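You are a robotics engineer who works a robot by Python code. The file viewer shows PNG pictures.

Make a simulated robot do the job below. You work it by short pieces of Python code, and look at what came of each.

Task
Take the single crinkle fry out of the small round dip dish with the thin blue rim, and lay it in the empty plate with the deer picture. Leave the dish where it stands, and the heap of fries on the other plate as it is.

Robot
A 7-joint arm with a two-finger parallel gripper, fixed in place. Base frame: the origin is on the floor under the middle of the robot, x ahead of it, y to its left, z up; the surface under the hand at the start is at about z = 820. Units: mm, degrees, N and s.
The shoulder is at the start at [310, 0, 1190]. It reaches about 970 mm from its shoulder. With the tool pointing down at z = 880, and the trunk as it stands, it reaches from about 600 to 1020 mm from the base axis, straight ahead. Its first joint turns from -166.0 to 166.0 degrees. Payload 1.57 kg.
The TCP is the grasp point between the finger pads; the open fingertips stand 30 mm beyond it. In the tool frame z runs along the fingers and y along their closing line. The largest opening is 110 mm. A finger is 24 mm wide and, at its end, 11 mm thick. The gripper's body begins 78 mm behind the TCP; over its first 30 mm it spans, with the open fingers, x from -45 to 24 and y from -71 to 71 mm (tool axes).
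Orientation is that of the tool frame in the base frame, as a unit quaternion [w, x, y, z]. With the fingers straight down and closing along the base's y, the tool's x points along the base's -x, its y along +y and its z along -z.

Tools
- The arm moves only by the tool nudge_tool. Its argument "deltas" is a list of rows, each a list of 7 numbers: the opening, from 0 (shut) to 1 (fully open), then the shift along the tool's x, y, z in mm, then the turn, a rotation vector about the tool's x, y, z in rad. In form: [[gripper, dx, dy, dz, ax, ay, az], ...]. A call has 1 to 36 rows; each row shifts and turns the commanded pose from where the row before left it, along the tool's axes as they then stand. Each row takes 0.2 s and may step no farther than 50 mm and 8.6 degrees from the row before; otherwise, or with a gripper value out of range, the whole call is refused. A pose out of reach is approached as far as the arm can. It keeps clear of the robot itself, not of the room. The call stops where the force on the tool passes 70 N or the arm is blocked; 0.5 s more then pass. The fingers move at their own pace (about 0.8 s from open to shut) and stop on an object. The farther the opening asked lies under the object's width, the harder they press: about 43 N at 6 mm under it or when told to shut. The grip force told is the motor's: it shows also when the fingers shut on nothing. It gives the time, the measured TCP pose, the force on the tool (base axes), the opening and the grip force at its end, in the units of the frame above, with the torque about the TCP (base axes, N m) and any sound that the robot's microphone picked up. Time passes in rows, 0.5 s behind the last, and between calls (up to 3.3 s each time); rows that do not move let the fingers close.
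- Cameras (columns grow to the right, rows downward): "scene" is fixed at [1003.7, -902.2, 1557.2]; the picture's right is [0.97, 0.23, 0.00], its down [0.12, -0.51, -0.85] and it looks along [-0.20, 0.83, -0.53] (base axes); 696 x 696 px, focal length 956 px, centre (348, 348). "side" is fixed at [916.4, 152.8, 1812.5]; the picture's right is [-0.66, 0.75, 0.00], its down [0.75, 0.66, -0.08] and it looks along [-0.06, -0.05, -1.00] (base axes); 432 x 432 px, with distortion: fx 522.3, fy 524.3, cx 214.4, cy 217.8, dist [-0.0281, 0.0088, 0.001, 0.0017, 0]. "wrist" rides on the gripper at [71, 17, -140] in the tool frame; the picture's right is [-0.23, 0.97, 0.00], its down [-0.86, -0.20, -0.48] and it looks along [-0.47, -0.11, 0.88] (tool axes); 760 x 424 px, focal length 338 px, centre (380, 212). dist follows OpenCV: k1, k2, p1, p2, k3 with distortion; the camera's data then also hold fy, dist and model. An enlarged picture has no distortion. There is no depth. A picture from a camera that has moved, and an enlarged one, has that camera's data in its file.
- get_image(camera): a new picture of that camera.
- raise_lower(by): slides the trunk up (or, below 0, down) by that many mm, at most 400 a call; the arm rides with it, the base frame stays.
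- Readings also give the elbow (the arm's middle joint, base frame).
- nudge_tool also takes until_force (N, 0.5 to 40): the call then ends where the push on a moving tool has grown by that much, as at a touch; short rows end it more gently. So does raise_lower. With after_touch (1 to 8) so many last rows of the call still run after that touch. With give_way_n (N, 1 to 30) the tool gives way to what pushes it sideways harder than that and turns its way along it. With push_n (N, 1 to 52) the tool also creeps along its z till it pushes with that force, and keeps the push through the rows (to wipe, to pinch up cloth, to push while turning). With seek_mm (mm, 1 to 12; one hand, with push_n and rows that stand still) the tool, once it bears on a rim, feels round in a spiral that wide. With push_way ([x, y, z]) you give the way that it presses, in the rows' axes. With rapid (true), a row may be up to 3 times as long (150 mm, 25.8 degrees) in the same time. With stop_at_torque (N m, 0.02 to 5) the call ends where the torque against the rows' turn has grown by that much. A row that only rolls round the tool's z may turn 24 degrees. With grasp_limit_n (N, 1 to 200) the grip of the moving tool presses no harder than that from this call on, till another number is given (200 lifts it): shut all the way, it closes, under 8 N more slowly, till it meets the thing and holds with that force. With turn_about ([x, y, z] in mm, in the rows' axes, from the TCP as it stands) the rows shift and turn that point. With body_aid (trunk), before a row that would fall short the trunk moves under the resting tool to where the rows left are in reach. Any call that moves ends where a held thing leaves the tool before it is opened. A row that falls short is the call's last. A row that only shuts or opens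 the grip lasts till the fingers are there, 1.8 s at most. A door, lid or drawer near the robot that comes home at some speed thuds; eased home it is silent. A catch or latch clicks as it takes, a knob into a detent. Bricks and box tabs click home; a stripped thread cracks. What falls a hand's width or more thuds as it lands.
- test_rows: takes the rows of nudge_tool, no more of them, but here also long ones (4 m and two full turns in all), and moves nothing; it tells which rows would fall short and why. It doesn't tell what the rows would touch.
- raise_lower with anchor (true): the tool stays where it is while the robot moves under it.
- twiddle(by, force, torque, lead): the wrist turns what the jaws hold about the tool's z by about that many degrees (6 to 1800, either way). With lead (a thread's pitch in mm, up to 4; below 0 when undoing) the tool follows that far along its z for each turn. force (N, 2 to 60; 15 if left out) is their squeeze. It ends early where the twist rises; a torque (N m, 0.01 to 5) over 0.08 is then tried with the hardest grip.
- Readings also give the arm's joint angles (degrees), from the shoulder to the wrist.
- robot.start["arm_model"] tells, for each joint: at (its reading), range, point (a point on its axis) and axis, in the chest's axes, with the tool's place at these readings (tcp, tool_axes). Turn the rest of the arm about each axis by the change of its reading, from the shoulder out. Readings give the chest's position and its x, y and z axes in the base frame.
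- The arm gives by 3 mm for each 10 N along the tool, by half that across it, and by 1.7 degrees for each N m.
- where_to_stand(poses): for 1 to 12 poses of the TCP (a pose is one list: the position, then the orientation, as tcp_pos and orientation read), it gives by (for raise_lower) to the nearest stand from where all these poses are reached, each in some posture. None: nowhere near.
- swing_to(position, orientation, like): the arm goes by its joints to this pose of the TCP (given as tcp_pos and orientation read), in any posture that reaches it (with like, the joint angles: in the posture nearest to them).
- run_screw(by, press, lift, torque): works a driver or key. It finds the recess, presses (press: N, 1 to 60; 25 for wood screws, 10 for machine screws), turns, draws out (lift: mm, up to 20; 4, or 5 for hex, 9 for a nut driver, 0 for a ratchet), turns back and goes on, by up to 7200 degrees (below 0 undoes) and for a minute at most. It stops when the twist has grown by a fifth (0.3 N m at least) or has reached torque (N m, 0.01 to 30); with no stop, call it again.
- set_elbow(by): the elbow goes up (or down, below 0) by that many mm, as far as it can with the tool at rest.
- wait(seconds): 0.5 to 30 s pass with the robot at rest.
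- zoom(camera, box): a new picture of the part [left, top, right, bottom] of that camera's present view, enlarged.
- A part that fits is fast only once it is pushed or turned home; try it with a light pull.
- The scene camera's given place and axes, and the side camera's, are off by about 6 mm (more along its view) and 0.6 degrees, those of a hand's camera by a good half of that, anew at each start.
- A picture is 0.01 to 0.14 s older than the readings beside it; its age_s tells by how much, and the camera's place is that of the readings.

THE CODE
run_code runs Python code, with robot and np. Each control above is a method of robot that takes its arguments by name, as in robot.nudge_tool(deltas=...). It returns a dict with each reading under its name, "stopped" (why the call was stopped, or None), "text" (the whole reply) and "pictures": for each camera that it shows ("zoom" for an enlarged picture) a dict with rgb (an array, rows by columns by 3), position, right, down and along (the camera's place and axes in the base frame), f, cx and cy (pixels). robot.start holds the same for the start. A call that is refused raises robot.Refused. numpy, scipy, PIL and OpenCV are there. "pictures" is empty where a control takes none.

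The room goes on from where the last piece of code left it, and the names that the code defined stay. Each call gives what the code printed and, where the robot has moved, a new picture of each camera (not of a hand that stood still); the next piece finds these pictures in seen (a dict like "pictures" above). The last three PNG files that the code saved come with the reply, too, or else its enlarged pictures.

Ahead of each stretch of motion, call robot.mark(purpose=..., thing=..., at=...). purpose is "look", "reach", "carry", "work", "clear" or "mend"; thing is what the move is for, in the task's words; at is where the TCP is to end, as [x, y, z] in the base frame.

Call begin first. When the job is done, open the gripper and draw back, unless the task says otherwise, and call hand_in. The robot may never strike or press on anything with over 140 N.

Request:
begin()

```text
The code runs in /workdir/runs/start0.
t: 0.0
tcp_pos: [668.6, 188.6, 1108.5]
orientation: [-0.001, 0.0, 1.0, -0.001]
contact_force: [-0.1, -0.3, 0.1]
torque: [-0.01, 0.01, 0.0]
grip_width: 110.0
gripper_force: 0.0
joint angles: [28.5, 102.1, -71.6, 118.4, -70.4, 99.9, -86.4]
elbow: [651.4, -145.4, 1282.5]
trunk travel left (down, up): [-365.0, 245.0]
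chest position: [311.0, 0.1, 1189.1]
chest axes: [[1.0, -0.0002, -0.0007], [0.0002, 1.0, -0.0002], [0.0007, 0.0002, 1.0]]
at 0 s; pictures: scene, wrist, side
```

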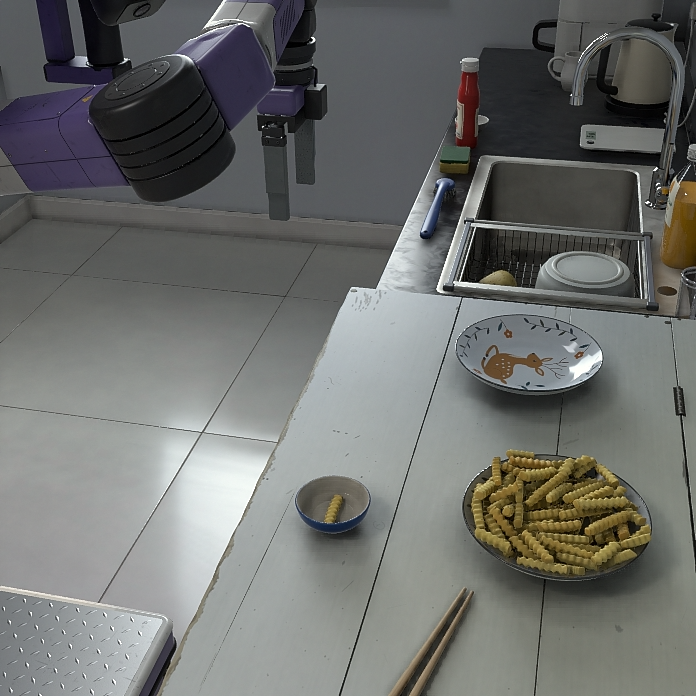

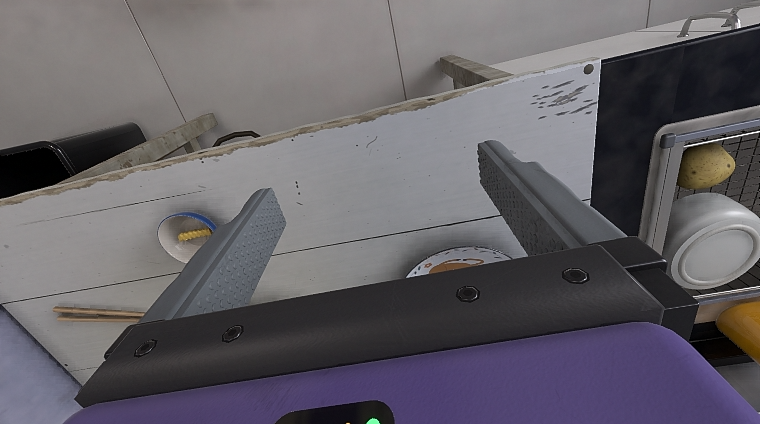

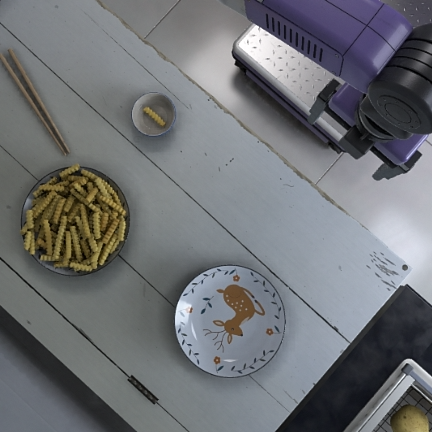

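```python
from PIL import Image
S=robot.start
for k,v in S['pictures'].items():
    print(k,{a:b for a,b in v.items() if a!='rgb'})
z1=robot.zoom(camera='scene',box=[275,445,391,561])
z2=robot.zoom(camera='side',box=[118,79,190,151])
z3=robot.zoom(camera='wrist',box=[130,190,257,280])
for z in (z1,z2,z3):
    print(z['text']); print({a:b for a,b in z['pictures']['zoom'].items() if a!='rgb'}, z['pictures']['zoom']['rgb'].shape)
print(S['arm_model'])
```

```text
scene {'position': array([1003.7, -902.2, 1557.2]), 'right': array([0.9722, 0.2342, 0.    ]), 'down': array([ 0.1237, -0.5135, -0.8491]), 'along': array([-0.1989,  0.8255, -0.5282]), 'f': 956.1, 'cx': 348.0, 'cy': 348.0, 'age_s': 0.047}
wrist {'position': array([ 597.9,  205.3, 1248. ]), 'right': array([ 2.281e-01,  9.737e-01, -3.000e-04]), 'down': array([ 0.8555, -0.2002,  0.4776]), 'along': array([ 0.465 , -0.1093, -0.8785]), 'f': 337.9, 'cx': 380.0, 'cy': 212.0, 'age_s': 0.025}
side {'position': array([ 916.4,  152.8, 1812.5]), 'right': array([-0.6629,  0.7487,  0.    ]), 'down': array([ 0.7464,  0.6609, -0.0777]), 'along': array([-0.0581, -0.0515, -0.997 ]), 'f': 522.3, 'cx': 214.4, 'cy': 217.8, 'fy': 524.3, 'dist': array([-0.0281,  0.0088,  0.001 ,  0.0017,  0.    ]), 'model': 'radial', 'age_s': 0.05}
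6.00 times; it has an f, cx and cy of its own
{'position': array([1003.7, -902.2, 1557.2]), 'right': array([0.9722, 0.2342, 0.    ]), 'down': array([ 0.1237, -0.5135, -0.8491]), 'along': array([-0.1989,  0.8255, -0.5282]), 'f': 5736.7, 'cx': 438.0, 'cy': -582.0, 'age_s': 0.047} (696, 696, 3)
5.96 times; it has an f, cx and cy of its own
{'position': array([ 916.4,  152.8, 1812.5]), 'right': array([-0.6629,  0.7487,  0.    ]), 'down': array([ 0.7464,  0.6609, -0.0777]), 'along': array([-0.0581, -0.0515, -0.997 ]), 'f': 3114.1, 'cx': 577.5, 'cy': 828.6, 'age_s': 0.05} (432, 432, 3)
4.71 times; it has an f, cx and cy of its own
{'position': array([ 597.9,  205.3, 1248. ]), 'right': array([ 2.281e-01,  9.737e-01, -3.000e-04]), 'down': array([ 0.8555, -0.2002,  0.4776]), 'along': array([ 0.465 , -0.1093, -0.8785]), 'f': 1592.1, 'cx': 1258.6, 'cy': 103.6, 'age_s': 0.025} (424, 760, 3)
{'at': [28.45, 102.07, -71.6, 118.4, -70.38, 99.88, -86.39], 'range': [[-164.0, 164.0], [-84.0, 124.0], [-147.0, 147.0], [2.0, 147.0], [-164.0, 164.0], [-115.0, 115.0], [-172.0, 172.0]], 'point': [[-0.9, -0.2, 101.0], [-0.8, -0.2, 1.0], [97.6, -53.5, 25.0], [342.2, -145.1, 92.7], [371.3, -38.6, 124.0], [356.9, 187.7, 163.6], [357.0, 187.7, 93.6]], 'axis': [[0.0007, 0.0002, -1.0], [-0.4764, -0.8792, -0.0005], [0.8596, -0.4659, 0.2096], [-0.3255, -0.1831, 0.9277], [-0.0625, 0.9831, 0.1721], [-0.998, -0.0633, -0.0007], [0.0006, 0.0006, -1.0]], 'slides': [False, False, False, False, False, False, False], 'tcp': [357.1, 187.8, -79.4], 'tool_axes': [[-1.0, -0.0003, -0.0006], [-0.0003, 1.0, 0.0006], [0.0006, 0.0006, -1.0]]}
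at 0 s; pictures: 002_zoom.png, 003_zoom.png, 004_zoom.png
```

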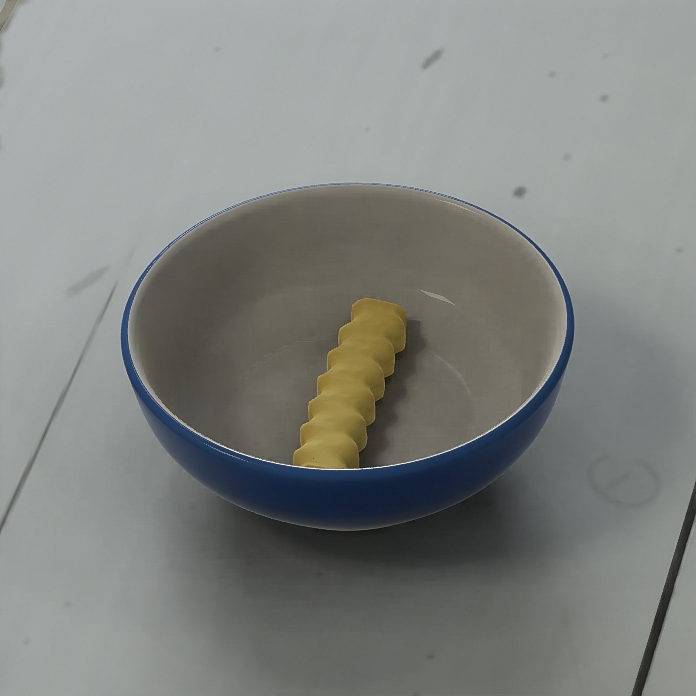

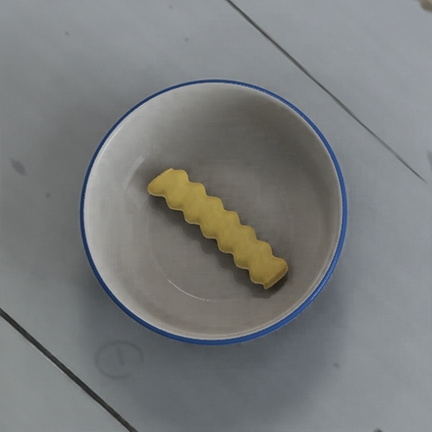

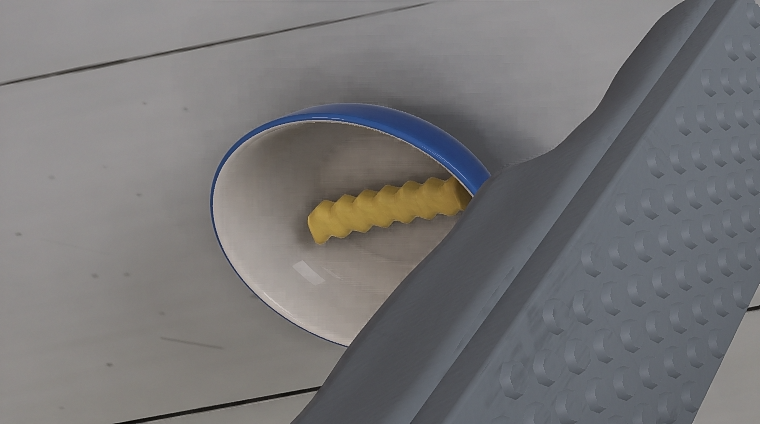

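```python
from scipy.spatial.transform import Rotation as Rot
from scipy.optimize import least_squares
import cv2
c1,c2,c3=[z['pictures']['zoom'] for z in (z1,z2,z3)]
def ray(c,u,v):
    x=(u-c['cx'])/c['f']; y=(v-c['cy'])/c.get('fy',c['f'])
    if 'dist' in c:
        K=np.array([[c['f'],0,c['cx']],[0,c['fy'],c['cy']],[0,0,1]])
        x,y=cv2.undistortPoints(np.array([[[u,v]]],float),K,np.array(c['dist']))[0,0]
    d=c['right']*x+c['down']*y+c['along']
    return np.array(c['position']),d/np.linalg.norm(d)
def atz(c,u,v,z):
    p,d=ray(c,u,v); return p+d*(z-p[2])/d[2]
def tri(*obs):
    A=np.zeros((3,3));b=np.zeros(3);rs=[ray(*o) for o in obs]
    for p,d in rs:
        M=np.eye(3)-np.outer(d,d);A+=M;b+=M@p
    X=np.linalg.solve(A,b)
    return X.round(1),[round(float(np.linalg.norm(np.cross(X-p,d))),1) for p,d in rs]
def proj(c,X):
    r=np.array(X)-c['position']; z=r@c['along']
    return np.stack([c['cx']+c['f']*(r@c['right'])/z,c['cy']+c.get('fy',c['f'])*(r@c['down'])/z],-1)
print('table mark', tri((c1,622,481),(c2,119,359)))
print('rim centre', tri((c1,347,326),(c2,214,212)))
print('fry far end', tri((c1,380,303),(c2,277,275)))
print('fry near end', tri((c1,325,467),(c2,160,181),(c3,315,225)))
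for z in (820,830,840,850,860):
    print(z,[atz(c2,*p,z).round(1) for p in [(214,212),(160,181),(277,275),(81,212),(348,212)]])
    print('   ',[atz(c1,*p,z).round(1) for p in [(347,326),(325,467),(380,303),(122,326),(574,326)]])
z4=robot.zoom(camera='scene',box=[445,270,615,440])
z5=robot.zoom(camera='side',box=[165,255,295,385])
z6=robot.zoom(camera='scene',box=[325,250,441,366])
```

```text
table mark (array([ 845.5, -109.9,  821.1]), [2.7, 2.7])
rim centre (array([ 793. , -111.4,  849.7]), [2.7, 2.7])
fry far end (array([793. , -86.7, 834.7]), [2.7, 2.7])
fry near end (array([ 793.7, -136. ,  836.2]), [3.9, 1.4, 3.2])
820 [array([ 786.5, -119.9,  820. ]), array([ 790.5, -140. ,  820. ]), array([788.4, -90.7, 820. ]), array([ 815.1, -152.3,  820. ]), array([757.6, -87.4, 820. ])]
    [array([787. , -78.3, 820. ]), array([ 792.9, -118.1,  820. ]), array([791.6, -70.2, 820. ]), array([744.6, -88.5, 820. ]), array([829.8, -68. , 820. ])]
830 [array([ 787.8, -117.2,  830. ]), array([ 791.7, -137. ,  830. ]), array([789.7, -88.3, 830. ]), array([ 816.1, -149.2,  830. ]), array([759.2, -85. , 830. ])]
    [array([790. , -89.5, 830. ]), array([ 795.8, -128.7,  830. ]), array([794.5, -81.5, 830. ]), array([748.1, -99.6, 830. ]), array([832.2, -79.3, 830. ])]
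840 [array([ 789.1, -114.4,  840. ]), array([ 793. , -134.1,  840. ]), array([791. , -85.8, 840. ]), array([ 817.1, -146.1,  840. ]), array([760.8, -82.5, 840. ])]
    [array([ 792.9, -100.7,  840. ]), array([ 798.6, -139.3,  840. ]), array([797.4, -92.8, 840. ]), array([ 751.6, -110.6,  840. ]), array([834.5, -90.6, 840. ])]
850 [array([ 790.4, -111.7,  850. ]), array([ 794.3, -131.1,  850. ]), array([792.2, -83.4, 850. ]), array([ 818.2, -143.1,  850. ]), array([762.4, -80.1, 850. ])]
    [array([ 795.8, -111.8,  850. ]), array([ 801.5, -150. ,  850. ]), array([ 800.2, -104.1,  850. ]), array([ 755.1, -121.6,  850. ]), array([ 836.9, -102. ,  850. ])]
860 [array([ 791.7, -109. ,  860. ]), array([ 795.5, -128.2,  860. ]), array([793.5, -80.9, 860. ]), array([ 819.2, -140. ,  860. ]), array([764. , -77.7, 860. ])]
    [array([ 798.8, -123. ,  860. ]), array([ 804.3, -160.6,  860. ]), array([ 803.1, -115.4,  860. ]), array([ 758.7, -132.7,  860. ]), array([ 839.3, -113.3,  860. ])]
at 0 s; pictures: 005_zoom.png, 006_zoom.png, 007_zoom.png
```

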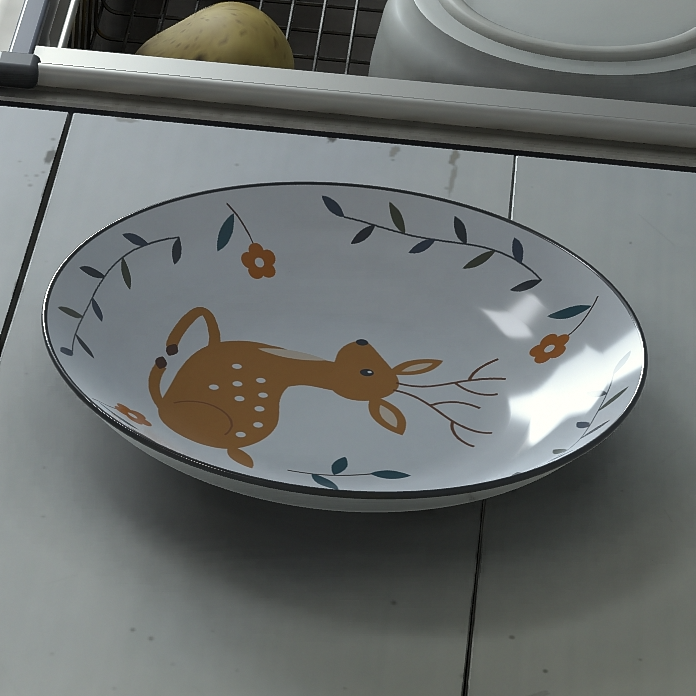

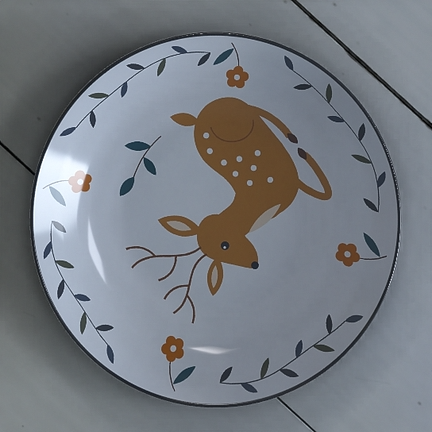

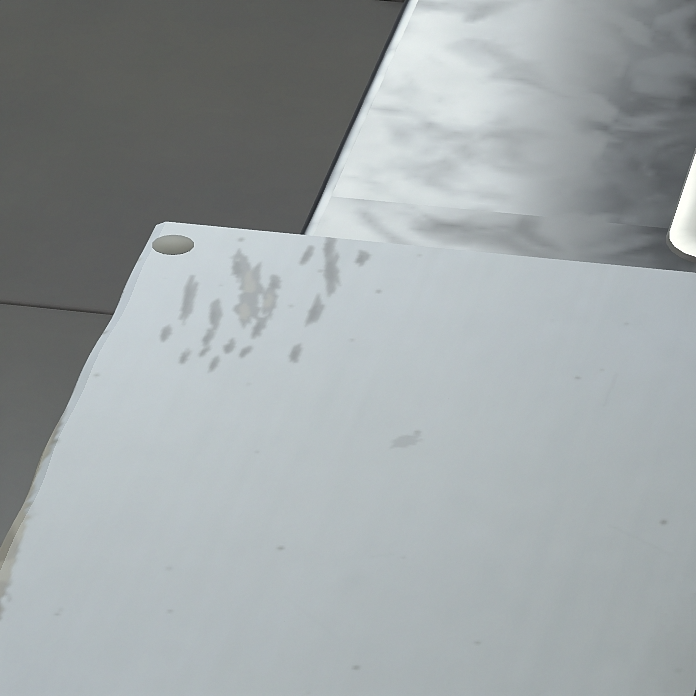

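```python
c4,c5,c6=[z['pictures']['zoom'] for z in (z4,z5,z6)]
print('eye',tri((c4,367,372),(c5,225,245)))
print('nose',tri((c4,362,342),(c5,255,265)))
print('flower1',tri((c4,258,261),(c5,347,254)))
print('flower2',tri((c4,549,348),(c5,172,348)))
print('hoof',tri((c4,172,350),(c5,302,153)))
print('spot',tri((c4,214,387),(c5,257,153)))
print('rim c',tri((c4,345,338),(c5,215,220)))
W=S['pictures']['wrist'];SD=S['pictures']['side']
print('nail',tri((c6,173,244),(SD,404.5,267.5)),tri((c6,173,244),(SD,404.5,267.5),(W,588,69)), atz(W,588,69,820))
def Rq(q): return Rot.from_quat([q[1],q[2],q[3],q[0]])
def qR(R):
    q=R.as_quat(); return [q[3],q[0],q[1],q[2]]
R0=Rot.from_matrix(np.diag([-1.,1,-1]))
def Ryaw(a): return Rot.from_euler('z',a,degrees=True)*R0
def rows_from(p,R,wps):
    rows=[];p=np.array(p,float)
    for (g,pn,Rn) in wps:
        pn=np.array(pn,float)
        rows.append([float(g)]+list(map(float,R.inv().apply(pn-p)))+list(map(float,(R.inv()*Rn).as_rotvec())))
        p,R=pn,Rn
    return rows
def line(p0,Ra,g0,p1,Rb,g1,n,ease=True):
    out=[];rv=(Ra.inv()*Rb).as_rotvec()
    for i in range(1,n+1):
        t=i/n; s=(0.5-0.5*np.cos(np.pi*t)) if ease else t
        out.append((g0+(g1-g0)*s,np.array(p0)+(np.array(p1)-np.array(p0))*s,Ra*Rot.from_rotvec(rv*s)))
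    return out
p0=np.array(S['tcp_pos']);Rs=Rq(S['orientation'])
for a in (90,-90):
    R=Ryaw(a); print(a,R.as_matrix().round(2)[:,0])
    wps=[(0.3,[793,-111,930],R),(0.3,[793,-111,855],R),(0.3,[793,-111,930],R),(0.3,[935,205,930],R),(0.3,[935,205,860],R)]
    print(robot.test_rows(deltas=rows_from(p0,Rs,wps))['text'])
```

```text
eye (array([992.4, 264.4, 828.7]), [1.2, 1.2])
nose (array([989.5, 284.3, 828.3]), [1.0, 1.0])
flower1 (array([950. , 317.6, 836.3]), [0.6, 0.6])
flower2 (array([1052.7,  278.4,  838.7]), [0.7, 0.7])
hoof (array([925.4, 263.1, 828.6]), [1.2, 1.2])
spot (array([942.1, 244.2, 827.6]), [1.1, 1.1])
rim c (array([984.1, 248.8, 850.8]), [1.0, 1.0])
nail (array([689.8, 435.7, 812.9]), [1.3, 1.3]) (array([692. , 434.1, 815.9]), [2.0, 2.8, 3.2]) [694.27127926 432.92218588 820.        ]
90 [-0. -1. -0.]
would fall short: row 1, 2, 3, 4, 5 (row 1: joint 7 at its end (1 is at the shoulder); short by 135.0 mm and 34.0 degrees; another posture of the arm reaches the last pose; with body_aid the robot looks for a place from which the rows are in reach)
-90 [-0.  1.  0.]
every row is in reach
at 0 s; pictures: scene, wrist, side
```

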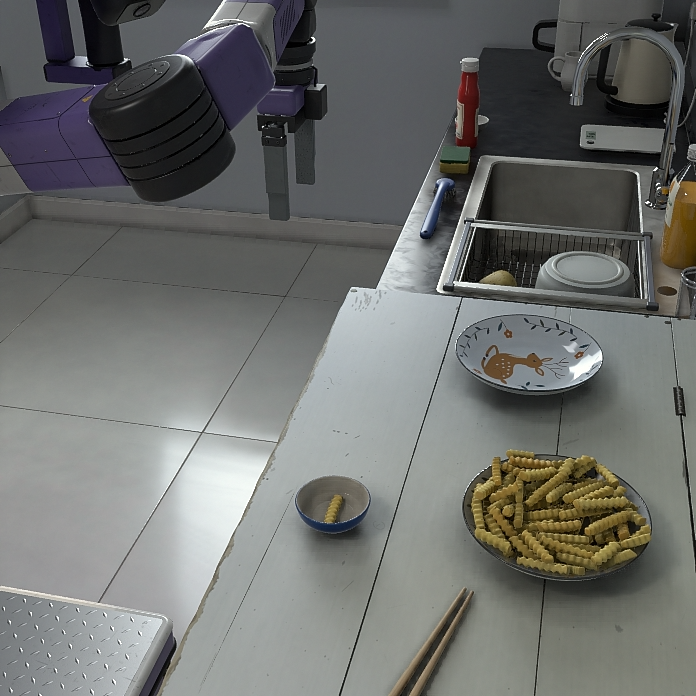

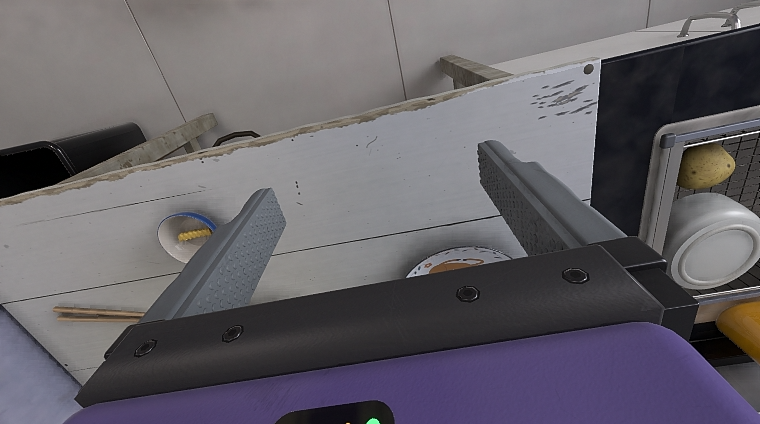

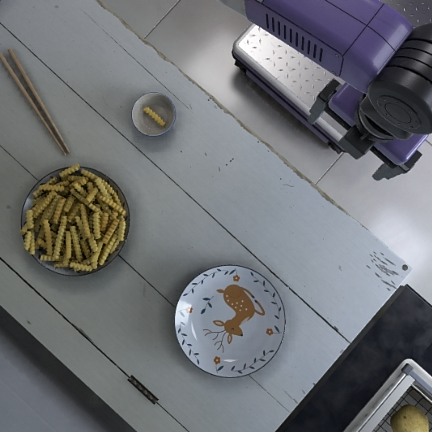

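```python
R=Ryaw(-89)
for P in ([982,250],[970,245],[960,240]):
    wps=[(0.3,[793,-111,930],R),(0.3,[793,-111,855],R),(0.3,[793,-111,930],R),(0.3,P+[930],R),(0.3,P+[858],R)]
    print(P,robot.test_rows(deltas=rows_from(p0,Rs,wps))['text'])
print(robot.where_to_stand(poses=[[793,-111,855]+qR(R),[982,250,858]+qR(R)])['text'])
```

```text
[982, 250] every row is in reach
[970, 245] every row is in reach
[960, 240] every row is in reach
by: None
at 0 s; pictures: scene, wrist, side
```

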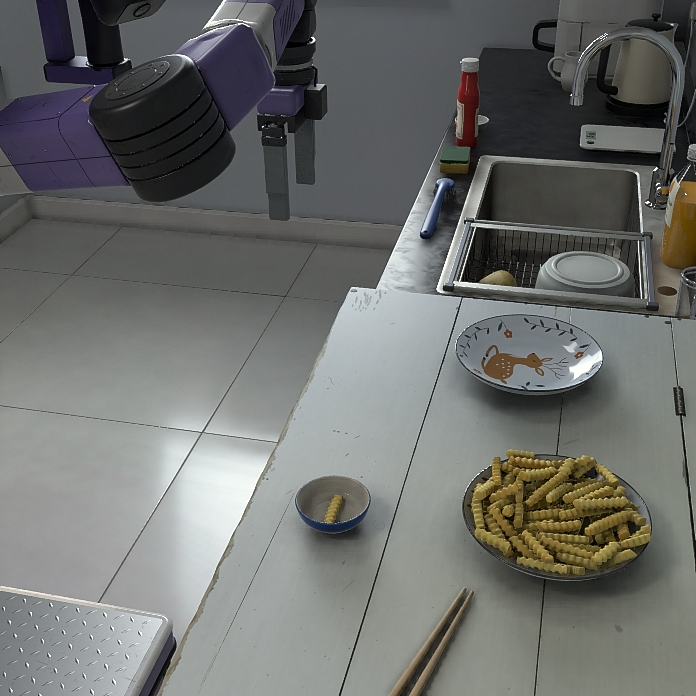

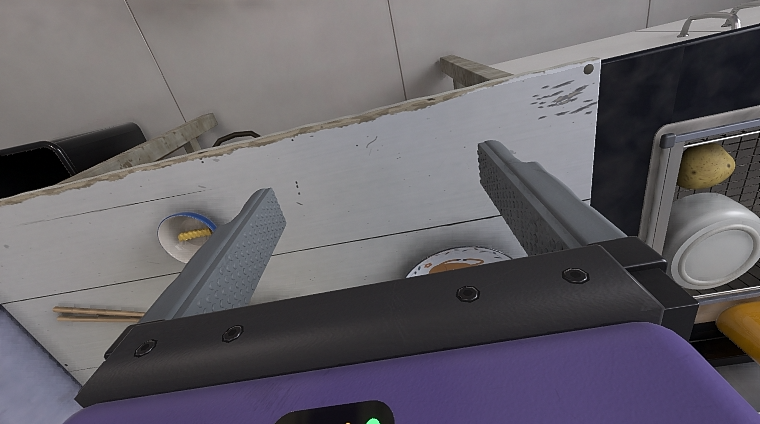

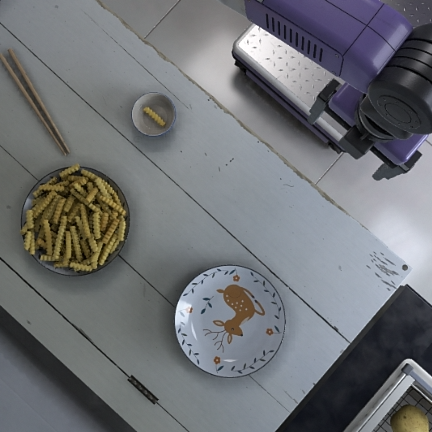

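```python
Rg=Ryaw(-88.5)
for P in ([793,-111,855],[982,250,858],[965,245,858]):
    print(P,robot.where_to_stand(poses=[P+qR(Rg)])['text'])
def bez(ps,t):
    ps=[np.array(p,float) for p in ps]
    while len(ps)>1: ps=[a+(b-a)*t for a,b in zip(ps[:-1],ps[1:])]
    return ps[0]
n=20; H=np.array([792.5,-111,915]); gO=27/110
rv=(Rs.inv()*Rg).as_rotvec(); wps=[]
for i in range(1,n+1):
    s=0.5-0.5*np.cos(np.pi*i/n)
    wps.append((1+(gO-1)*min(1,i/12),bez([p0,[780,-90,1040],H],s),Rs*Rot.from_rotvec(rv*s)))
rows=rows_from(p0,Rs,wps); A=np.array(rows)
print(np.linalg.norm(A[:,1:4],axis=1).max(),np.degrees(np.linalg.norm(A[:,4:],axis=1).max()))
t=robot.test_rows(deltas=rows)['text'];print(t)
if 'every row' in t:
    robot.mark(purpose='reach',thing='the single crinkle fry in the dip dish',at=[792.5,-111,857])
    r=robot.nudge_tool(deltas=rows);print(r['text'])
    cmdp,cmdR=H.copy(),Rg
```

```text
[793, -111, 855] by: 0.0
[982, 250, 858] by: None
[965, 245, 858] by: None
33.53202959206051 6.922234278823971
every row is in reach
t: 5.0
tcp_pos: [793.5, -112.1, 914.3]
orientation: [0.001, 0.697, 0.717, 0.001]
contact_force: [-0.6, 1.3, 0.0]
torque: [0.03, 0.01, -0.03]
grip_width: 26.7
gripper_force: 0.0
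joint angles: [62.0, 87.9, -92.9, 105.9, -92.8, 87.7, -47.6]
elbow: [524.1, -319.7, 1176.2]
joints allow a turn about the tool's z of: [220.0, -120.0]
trunk travel left (down, up): [-365.0, 245.0]
chest position: [311.9, -0.8, 1189.2]
chest axes: [[1.0, 0.0, -0.0006], [0.0, 1.0, 0.0004], [0.0006, -0.0004, 1.0]]
at 5 s; pictures: scene, wrist, side
```

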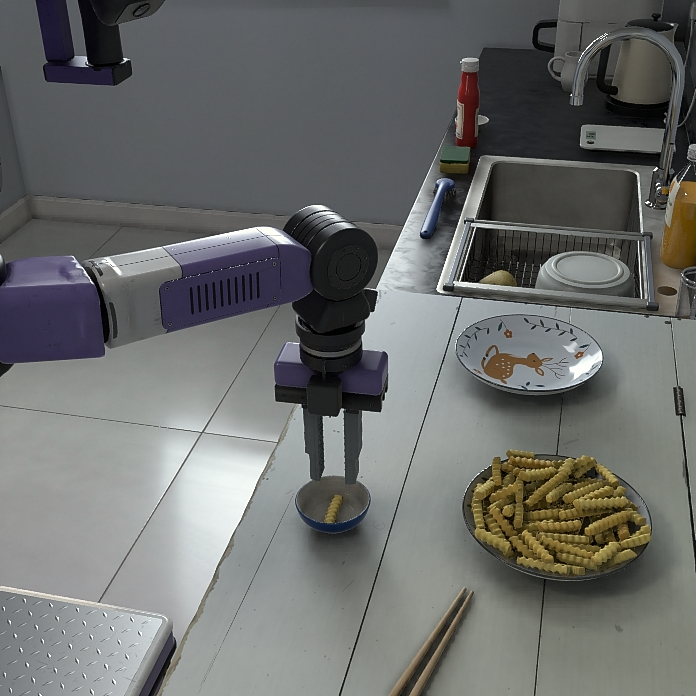

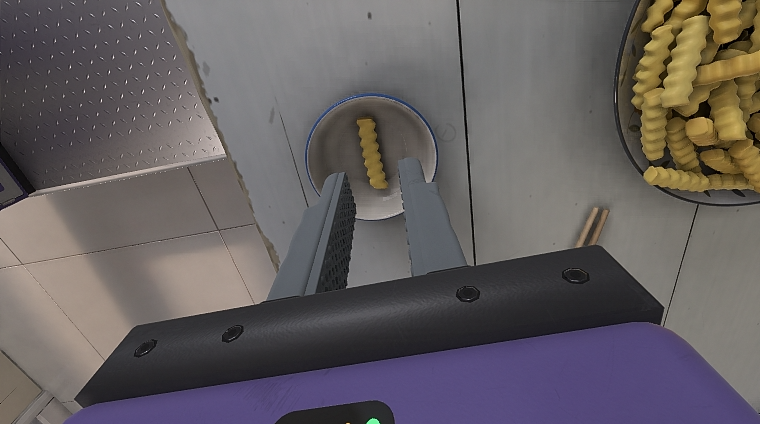

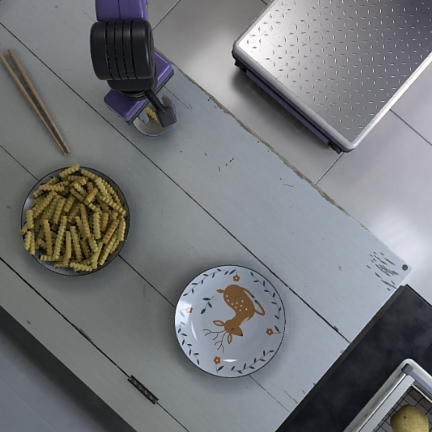

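```python
z7=robot.zoom(camera='wrist',box=[250,85,500,225])
z8=robot.zoom(camera='scene',box=[275,425,391,541])
c7,c8=z7['pictures']['zoom'],z8['pictures']['zoom']
print({a:b for a,b in c7.items() if a!='rgb'})
pm=np.array(r['tcp_pos']);Rm=Rq(r['orientation'])
for sx in (12,-12):
  for sy in (-13.35,13.35,-24.35,24.35):
    X=pm+Rm.apply([sx,sy,30]); print(sx,sy,X.round(1),proj(c7,X).round(),proj(c8,X).round())
```

```text
{'position': array([ 808.1,  -38.9, 1054.9]), 'right': array([ 0.9801, -0.1984,  0.0019]), 'down': array([-0.1755, -0.862 ,  0.4756]), 'along': array([-0.0927, -0.4664, -0.8796]), 'f': 1023.5, 'cx': 395.1, 'cy': 384.6, 'age_s': 0.044}
12 -13.35 [ 779.9 -100.5  884.3] [306. 254.] [277. 251.]
12 13.35 [806.6 -99.7 884.3] [454. 222.] [418. 270.]
12 -24.35 [ 768.9 -100.8  884.2] [247. 267.] [219. 244.]
12 24.35 [817.6 -99.4 884.4] [516. 208.] [476. 278.]
-12 -13.35 [ 780.6 -124.5  884.3] [340. 371.] [247. 333.]
-12 13.35 [ 807.3 -123.7  884.3] [480. 342.] [390. 353.]
-12 -24.35 [ 769.6 -124.8  884.2] [284. 383.] [188. 325.]
-12 24.35 [ 818.3 -123.4  884.4] [538. 330.] [450. 361.]
at 5 s; pictures: 022_zoom.png, 023_zoom.png
```

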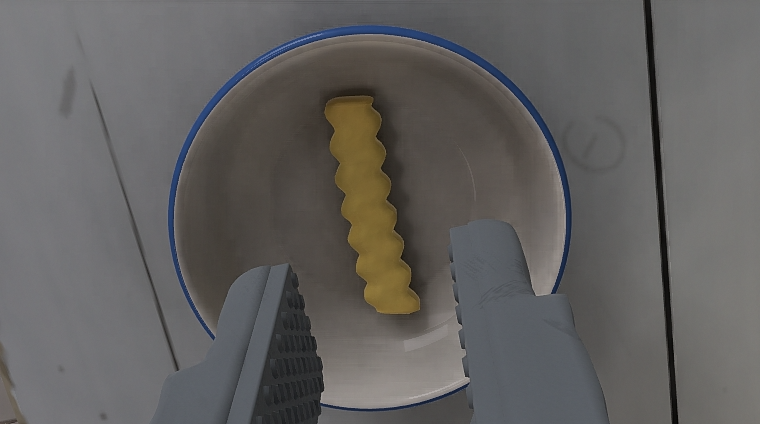

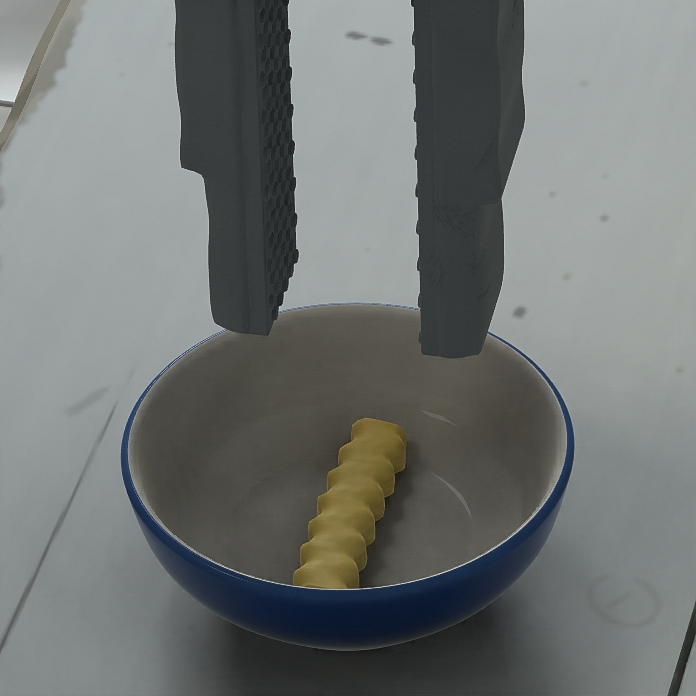

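```python
print('mark',tri((c7,594,143),(c1,622,481)),tri((c7,594,143),(c1,622-27,481-2)),atz(c7,594,143,820))
for off in ((0,0),(10,-6)):
    o=np.array(off)
    print('off',off)
    print(' far',tri((c7,*(np.array([350,101])+o)),(c1,380-27,303-2)),' near',tri((c7,*(np.array([397,311])+o)),(c1,325-27,467-2)),' mark',tri((c7,*(np.array([594,143])+o)),(c1,622-27,481-2)))
    for z in (828,832,836):
        a=atz(c7,*(np.array([352,112])+o),z);b=atz(c7,*(np.array([391,298])+o),z);m=atz(c7,*(np.array([369,211])+o),z)
        print(' ',z,a.round(1),b.round(1),m.round(1),np.degrees(np.arctan2(a[1]-b[1],a[0]-b[0])).round(1),'w',np.linalg.norm(atz(c7,341,210,z)-atz(c7,397,214,z)).round(1))
    pts=np.array([atz(c7,*(np.array(p)+o),850)[:2] for p in [(168,220),(370,26),(571,215),(365,411),(215,340),(230,78),(510,76)]])
    f=least_squares(lambda x:np.linalg.norm(pts-x[:2],axis=1)-x[2],[790,-110,40]);print(' rim',f.x.round(1),f.fun.round(1))
    print(' inner highlight',atz(c7,*(np.array([475,190])+o),826).round(1))
```

```text
mark (array([ 844.6, -109.6,  819.8]), [3.5, 3.5]) (array([ 842. , -110. ,  820.3]), [1.0, 1.0]) [ 841.0768698  -110.32452419  820.        ]
off (0, 0)
 far (array([789.7, -86.6, 833.9]), [0.7, 0.7])  near (array([ 790.9, -135.6,  835.9]), [1.6, 1.6])  mark (array([ 842. , -110. ,  820.3]), [1.0, 1.0])
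  828 [788.4 -90.4 828. ] [ 787.9 -135.8  828. ] [ 787.3 -113.4  828. ] 89.4 w 13.0
  832 [788.8 -89.5 832. ] [ 788.3 -134.1  832. ] [ 787.7 -112.   832. ] 89.4 w 12.7
  836 [789.1 -88.6 836. ] [ 788.6 -132.3  836. ] [ 788.1 -110.7  836. ] 89.4 w 12.5
 rim [ 788.5 -111.6   42.5] [-0.  -0.2 -0.4  0.1  0.  -0.1  0.5]
 inner highlight [ 812.2 -113.9  826. ]
off (10, -6)
 far (array([790.8, -86.1, 833.5]), [0.5, 0.5])  near (array([ 792.1, -135.1,  835.4]), [0.2, 0.2])  mark (array([ 843.2, -109.4,  820.1]), [0.3, 0.3])
  828 [790.9 -89.6 828. ] [ 790.6 -134.7  828. ] [ 789.9 -112.4  828. ] 89.7 w 13.0
  832 [791.2 -88.7 832. ] [ 790.9 -133.   832. ] [ 790.2 -111.1  832. ] 89.7 w 12.7
  836 [791.5 -87.8 836. ] [ 791.2 -131.3  836. ] [ 790.5 -109.8  836. ] 89.7 w 12.5
 rim [ 790.8 -110.6   42.3] [ 0.1 -0.2 -0.3  0.1 -0.  -0.   0.4]
 inner highlight [ 814.6 -113.   826. ]
at 5 s; pictures: none, as the robot has not moved
```

```python
Rg2=Ryaw(-89.5); gO2=23/110
wps=[(gO2,[791,-110.5,907],Ryaw(-89)),(gO2,[789.6,-110,894],Rg2),(gO2,[789.6,-110,880],Rg2),(gO2,[789.6,-110,870],Rg2),(gO2,[789.6,-110,865],Rg2),(gO2,[789.6,-110,861.5],Rg2),(gO2,[789.6,-110,859],Rg2),(gO2,[789.6,-110,857.4],Rg2)]
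robot.mark(purpose='reach',thing='the single crinkle fry in the dip dish',at=[790,-110.5,857])
r=robot.nudge_tool(deltas=rows_from(cmdp,cmdR,wps),until_force=3);print(r['text'])
cmdp,cmdR=np.array(wps[-1][1],float),Rg2
z9=robot.zoom(camera='wrist',box=[270,130,490,270])
z10=robot.zoom(camera='scene',box=[275,435,391,551])
```

```text
t: 8.0
tcp_pos: [789.1, -110.0, 859.1]
orientation: [-0.001, 0.703, 0.712, 0.002]
contact_force: [0.6, 0.3, 1.8]
torque: [-0.02, -0.02, 0.05]
grip_width: 22.7
gripper_force: 0.0
joint angles: [62.1, 83.0, -97.4, 105.1, -98.6, 84.6, -46.8]
elbow: [519.7, -317.7, 1139.0]
joints allow a turn about the tool's z of: [230.0, -120.0]
trunk travel left (down, up): [-365.0, 245.0]
chest position: [311.8, -0.8, 1189.4]
chest axes: [[1.0, 0.0, -0.0006], [0.0, 1.0, 0.0004], [0.0006, -0.0004, 1.0]]
at 8 s; pictures: scene, wrist, side, 025_zoom.png, 026_zoom.png
```

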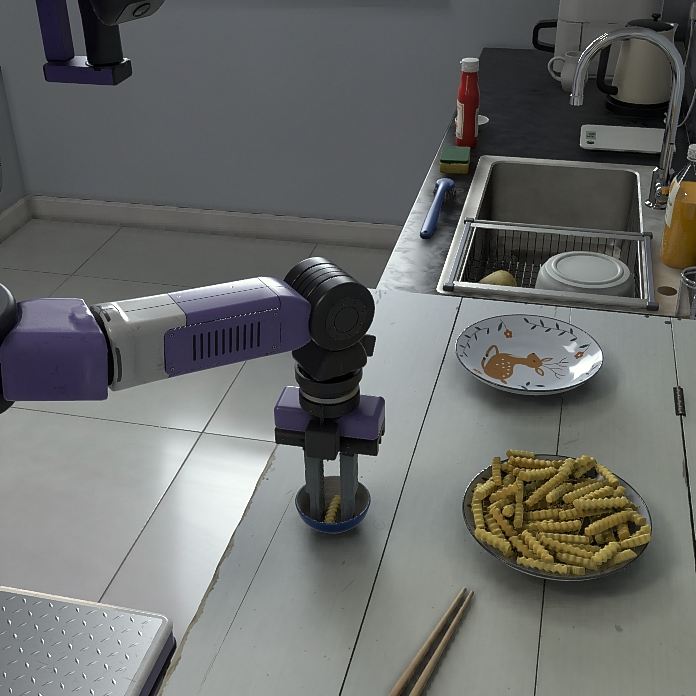

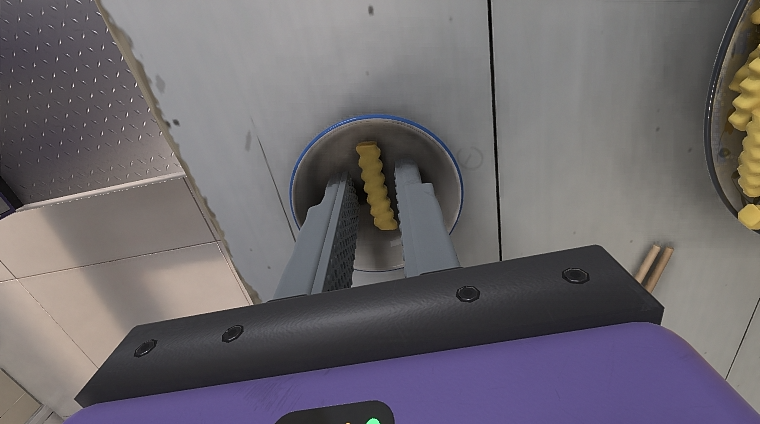

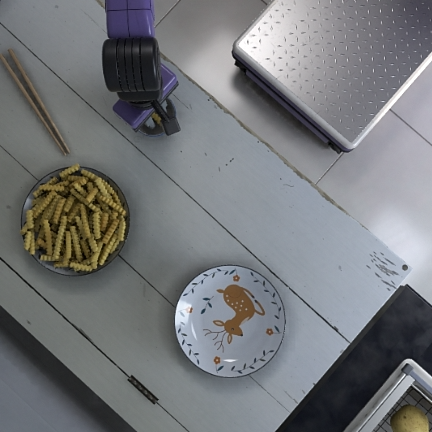

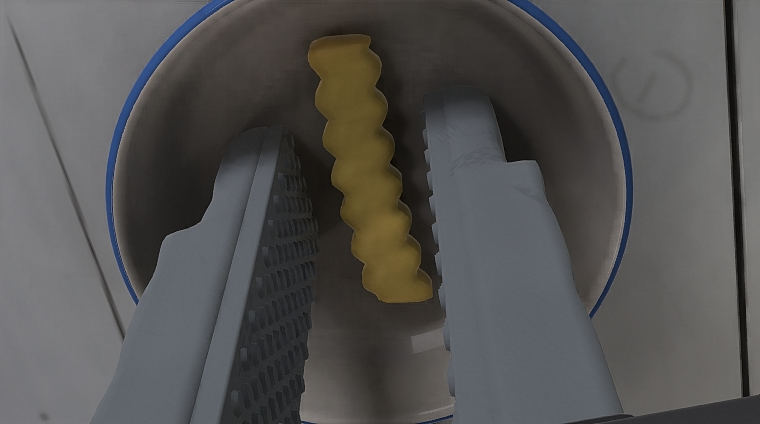

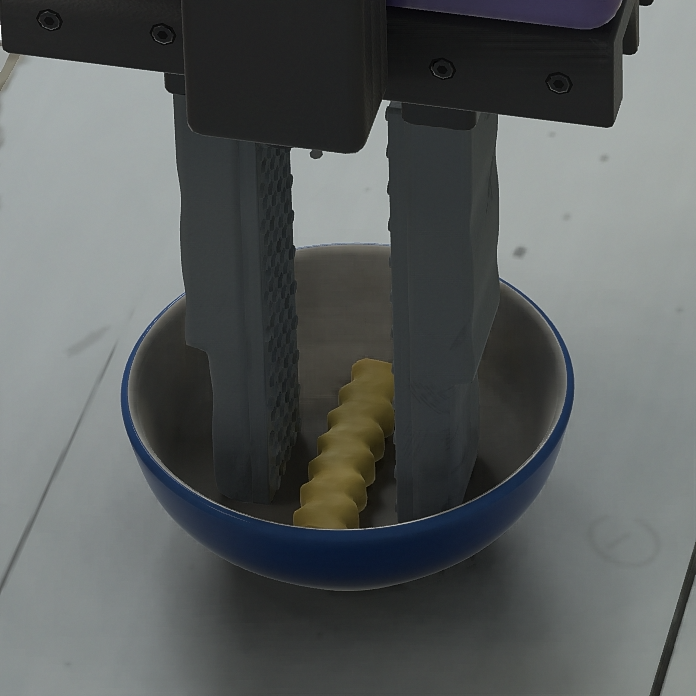

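```python
print(r['stopped'])
r=robot.nudge_tool(deltas=[[0,0,0,0,0,0,0]],grasp_limit_n=6);print(r['text'],r['stopped'])
z9=robot.zoom(camera='wrist',box=[270,130,490,270])
z10=robot.zoom(camera='scene',box=[275,435,391,551])
```

```text
None
t: 9.3
tcp_pos: [789.4, -109.5, 859.1]
orientation: [-0.002, 0.703, 0.711, 0.0]
contact_force: [-0.6, -0.5, 0.4]
mean force: [0.17, -0.15, 1.05]
torque: [-0.02, -0.03, 0.04]
grip_width: 9.4
gripper_force: 14.3
joint angles: [62.0, 83.0, -97.4, 105.0, -98.6, 84.7, -46.8]
elbow: [520.8, -318.5, 1138.1]
joints allow a turn about the tool's z of: [230.0, -120.0]
trunk travel left (down, up): [-365.0, 245.0]
chest position: [311.8, -0.8, 1189.4]
chest axes: [[1.0, 0.0, -0.0006], [0.0, 1.0, 0.0004], [0.0006, -0.0004, 1.0]] None
at 9 s; pictures: scene, wrist, side, 029_zoom.png, 030_zoom.png
```

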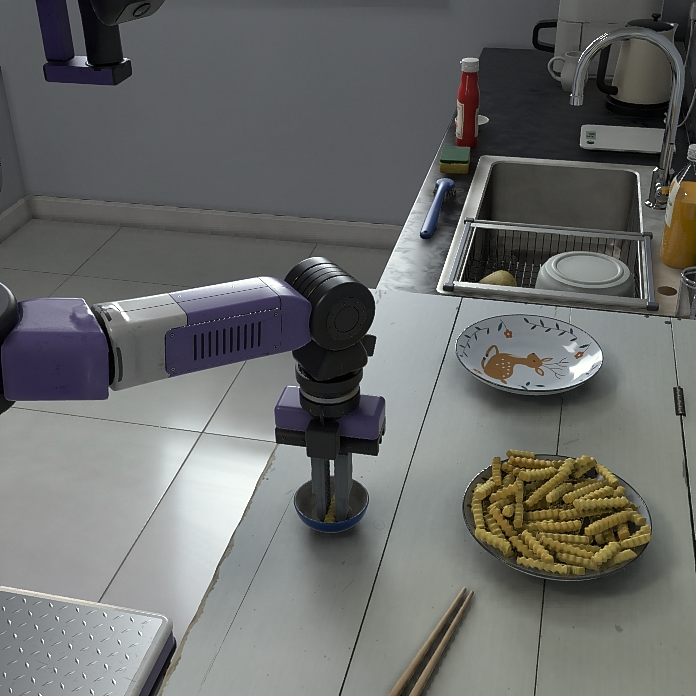

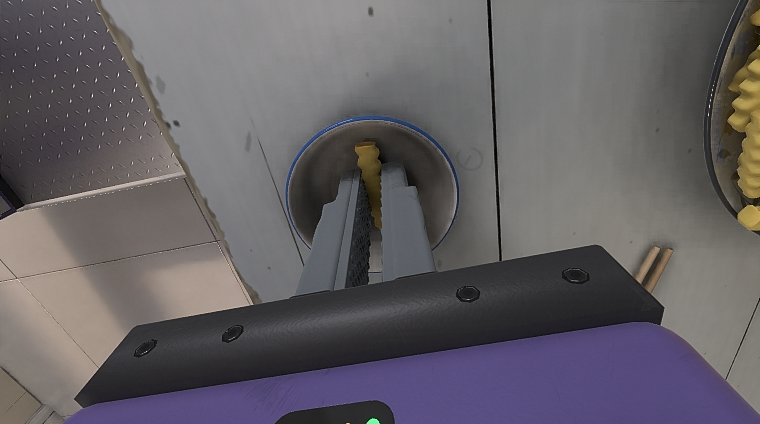

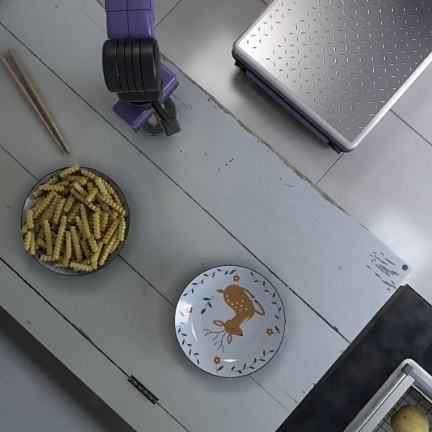

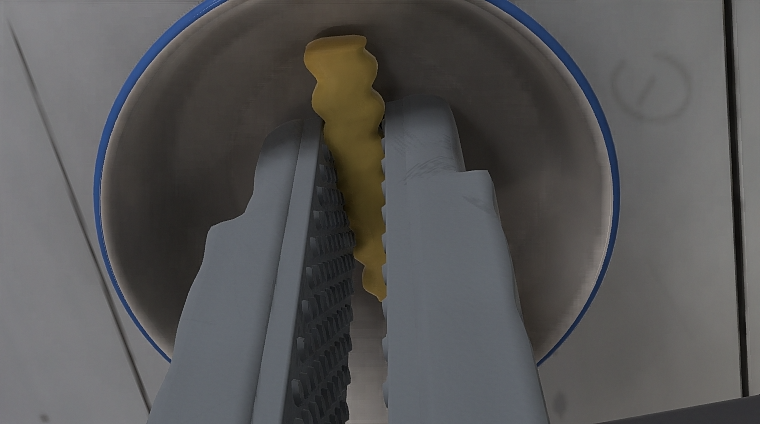

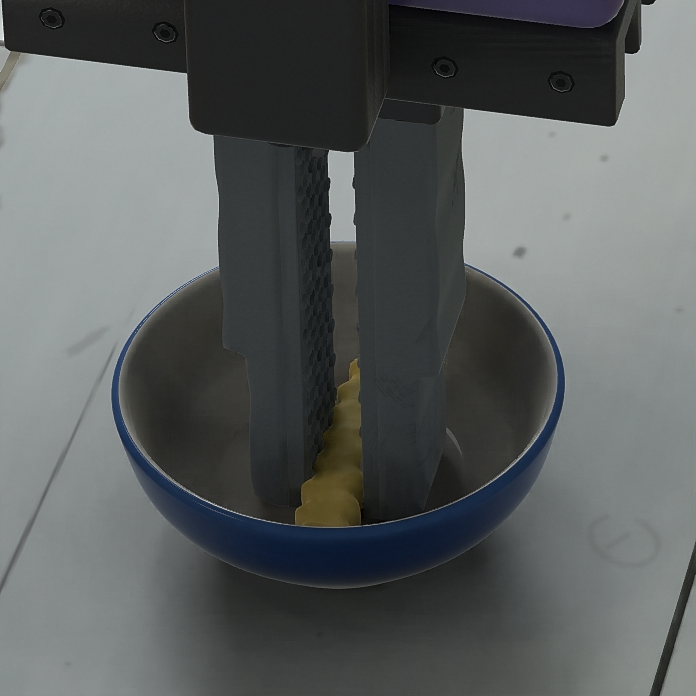

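```python
P=np.array([962,244,882.])
wps=[(0,cmdp+[0,0,dz],Rg2) for dz in (4,13,27,44)]
a=cmdp+[0,0,44]
ctrl=[a,a+[0,0,75],P+[-25,-50,95],P]
ts=np.linspace(0,1,400);pts=np.array([bez(ctrl,t) for t in ts]);L=np.r_[0,np.cumsum(np.linalg.norm(np.diff(pts,axis=0),axis=1))]
st=np.array([19,22,26,30,34,36,36,36,36,36,34,30,26,21,16,11,6],float);ss=np.cumsum(st)/st.sum()*L[-1]
for s in ss: wps.append((0,bez(ctrl,np.interp(s,L,ts)),Rg2))
print(np.array([w[1] for w in wps]).round())
rows=rows_from(cmdp,cmdR,wps)
t=robot.test_rows(deltas=rows)['text'];print(t)
if 'every row' in t:
    robot.mark(purpose='carry',thing='the crinkle fry, to the plate with the deer picture',at=[962,244,860])
    r=robot.nudge_tool(deltas=rows);print(r['text'],r['stopped'])
    cmdp=P.copy()
    z9=robot.zoom(camera='wrist',box=[200,60,560,261])
    z10=robot.zoom(camera='scene',box=[455,280,571,396])
```

```text
[[ 790. -110.  861.]
 [ 790. -110.  870.]
 [ 790. -110.  884.]
 [ 790. -110.  901.]
 [ 792. -104.  918.]
 [ 799.  -90.  931.]
 [ 809.  -69.  941.]
 [ 821.  -44.  948.]
 [ 835.  -16.  953.]
 [ 850.   15.  955.]
 [ 865.   46.  956.]
 [ 880.   77.  954.]
 [ 895.  107.  950.]
 [ 910.  138.  944.]
 [ 924.  166.  936.]
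 [ 935.  190.  927.]
 [ 945.  210.  916.]
 [ 953.  225.  905.]
 [ 958.  235.  895.]
 [ 961.  241.  887.]
 [ 962.  244.  882.]]
every row is in reach
t: 14.3
tcp_pos: [962.6, 244.7, 883.1]
orientation: [0.0, 0.704, 0.71, 0.001]
contact_force: [-1.1, -0.4, -0.4]
torque: [0.02, 0.01, 0.01]
grip_width: 9.4
gripper_force: 14.5
joint angles: [-0.1, 85.0, -91.7, 43.3, -92.1, 85.0, -47.1]
elbow: [692.5, 38.5, 1157.4]
joints allow a turn about the tool's z of: [220.0, -120.0]
trunk travel left (down, up): [-365.0, 245.0]
chest position: [311.5, 1.5, 1191.2]
chest axes: [[1.0, 0.0001, -0.0008], [-0.0001, 1.0, -0.0005], [0.0008, 0.0005, 1.0]] None
at 14 s; pictures: scene, wrist, side, 034_zoom.png, 035_zoom.png
```

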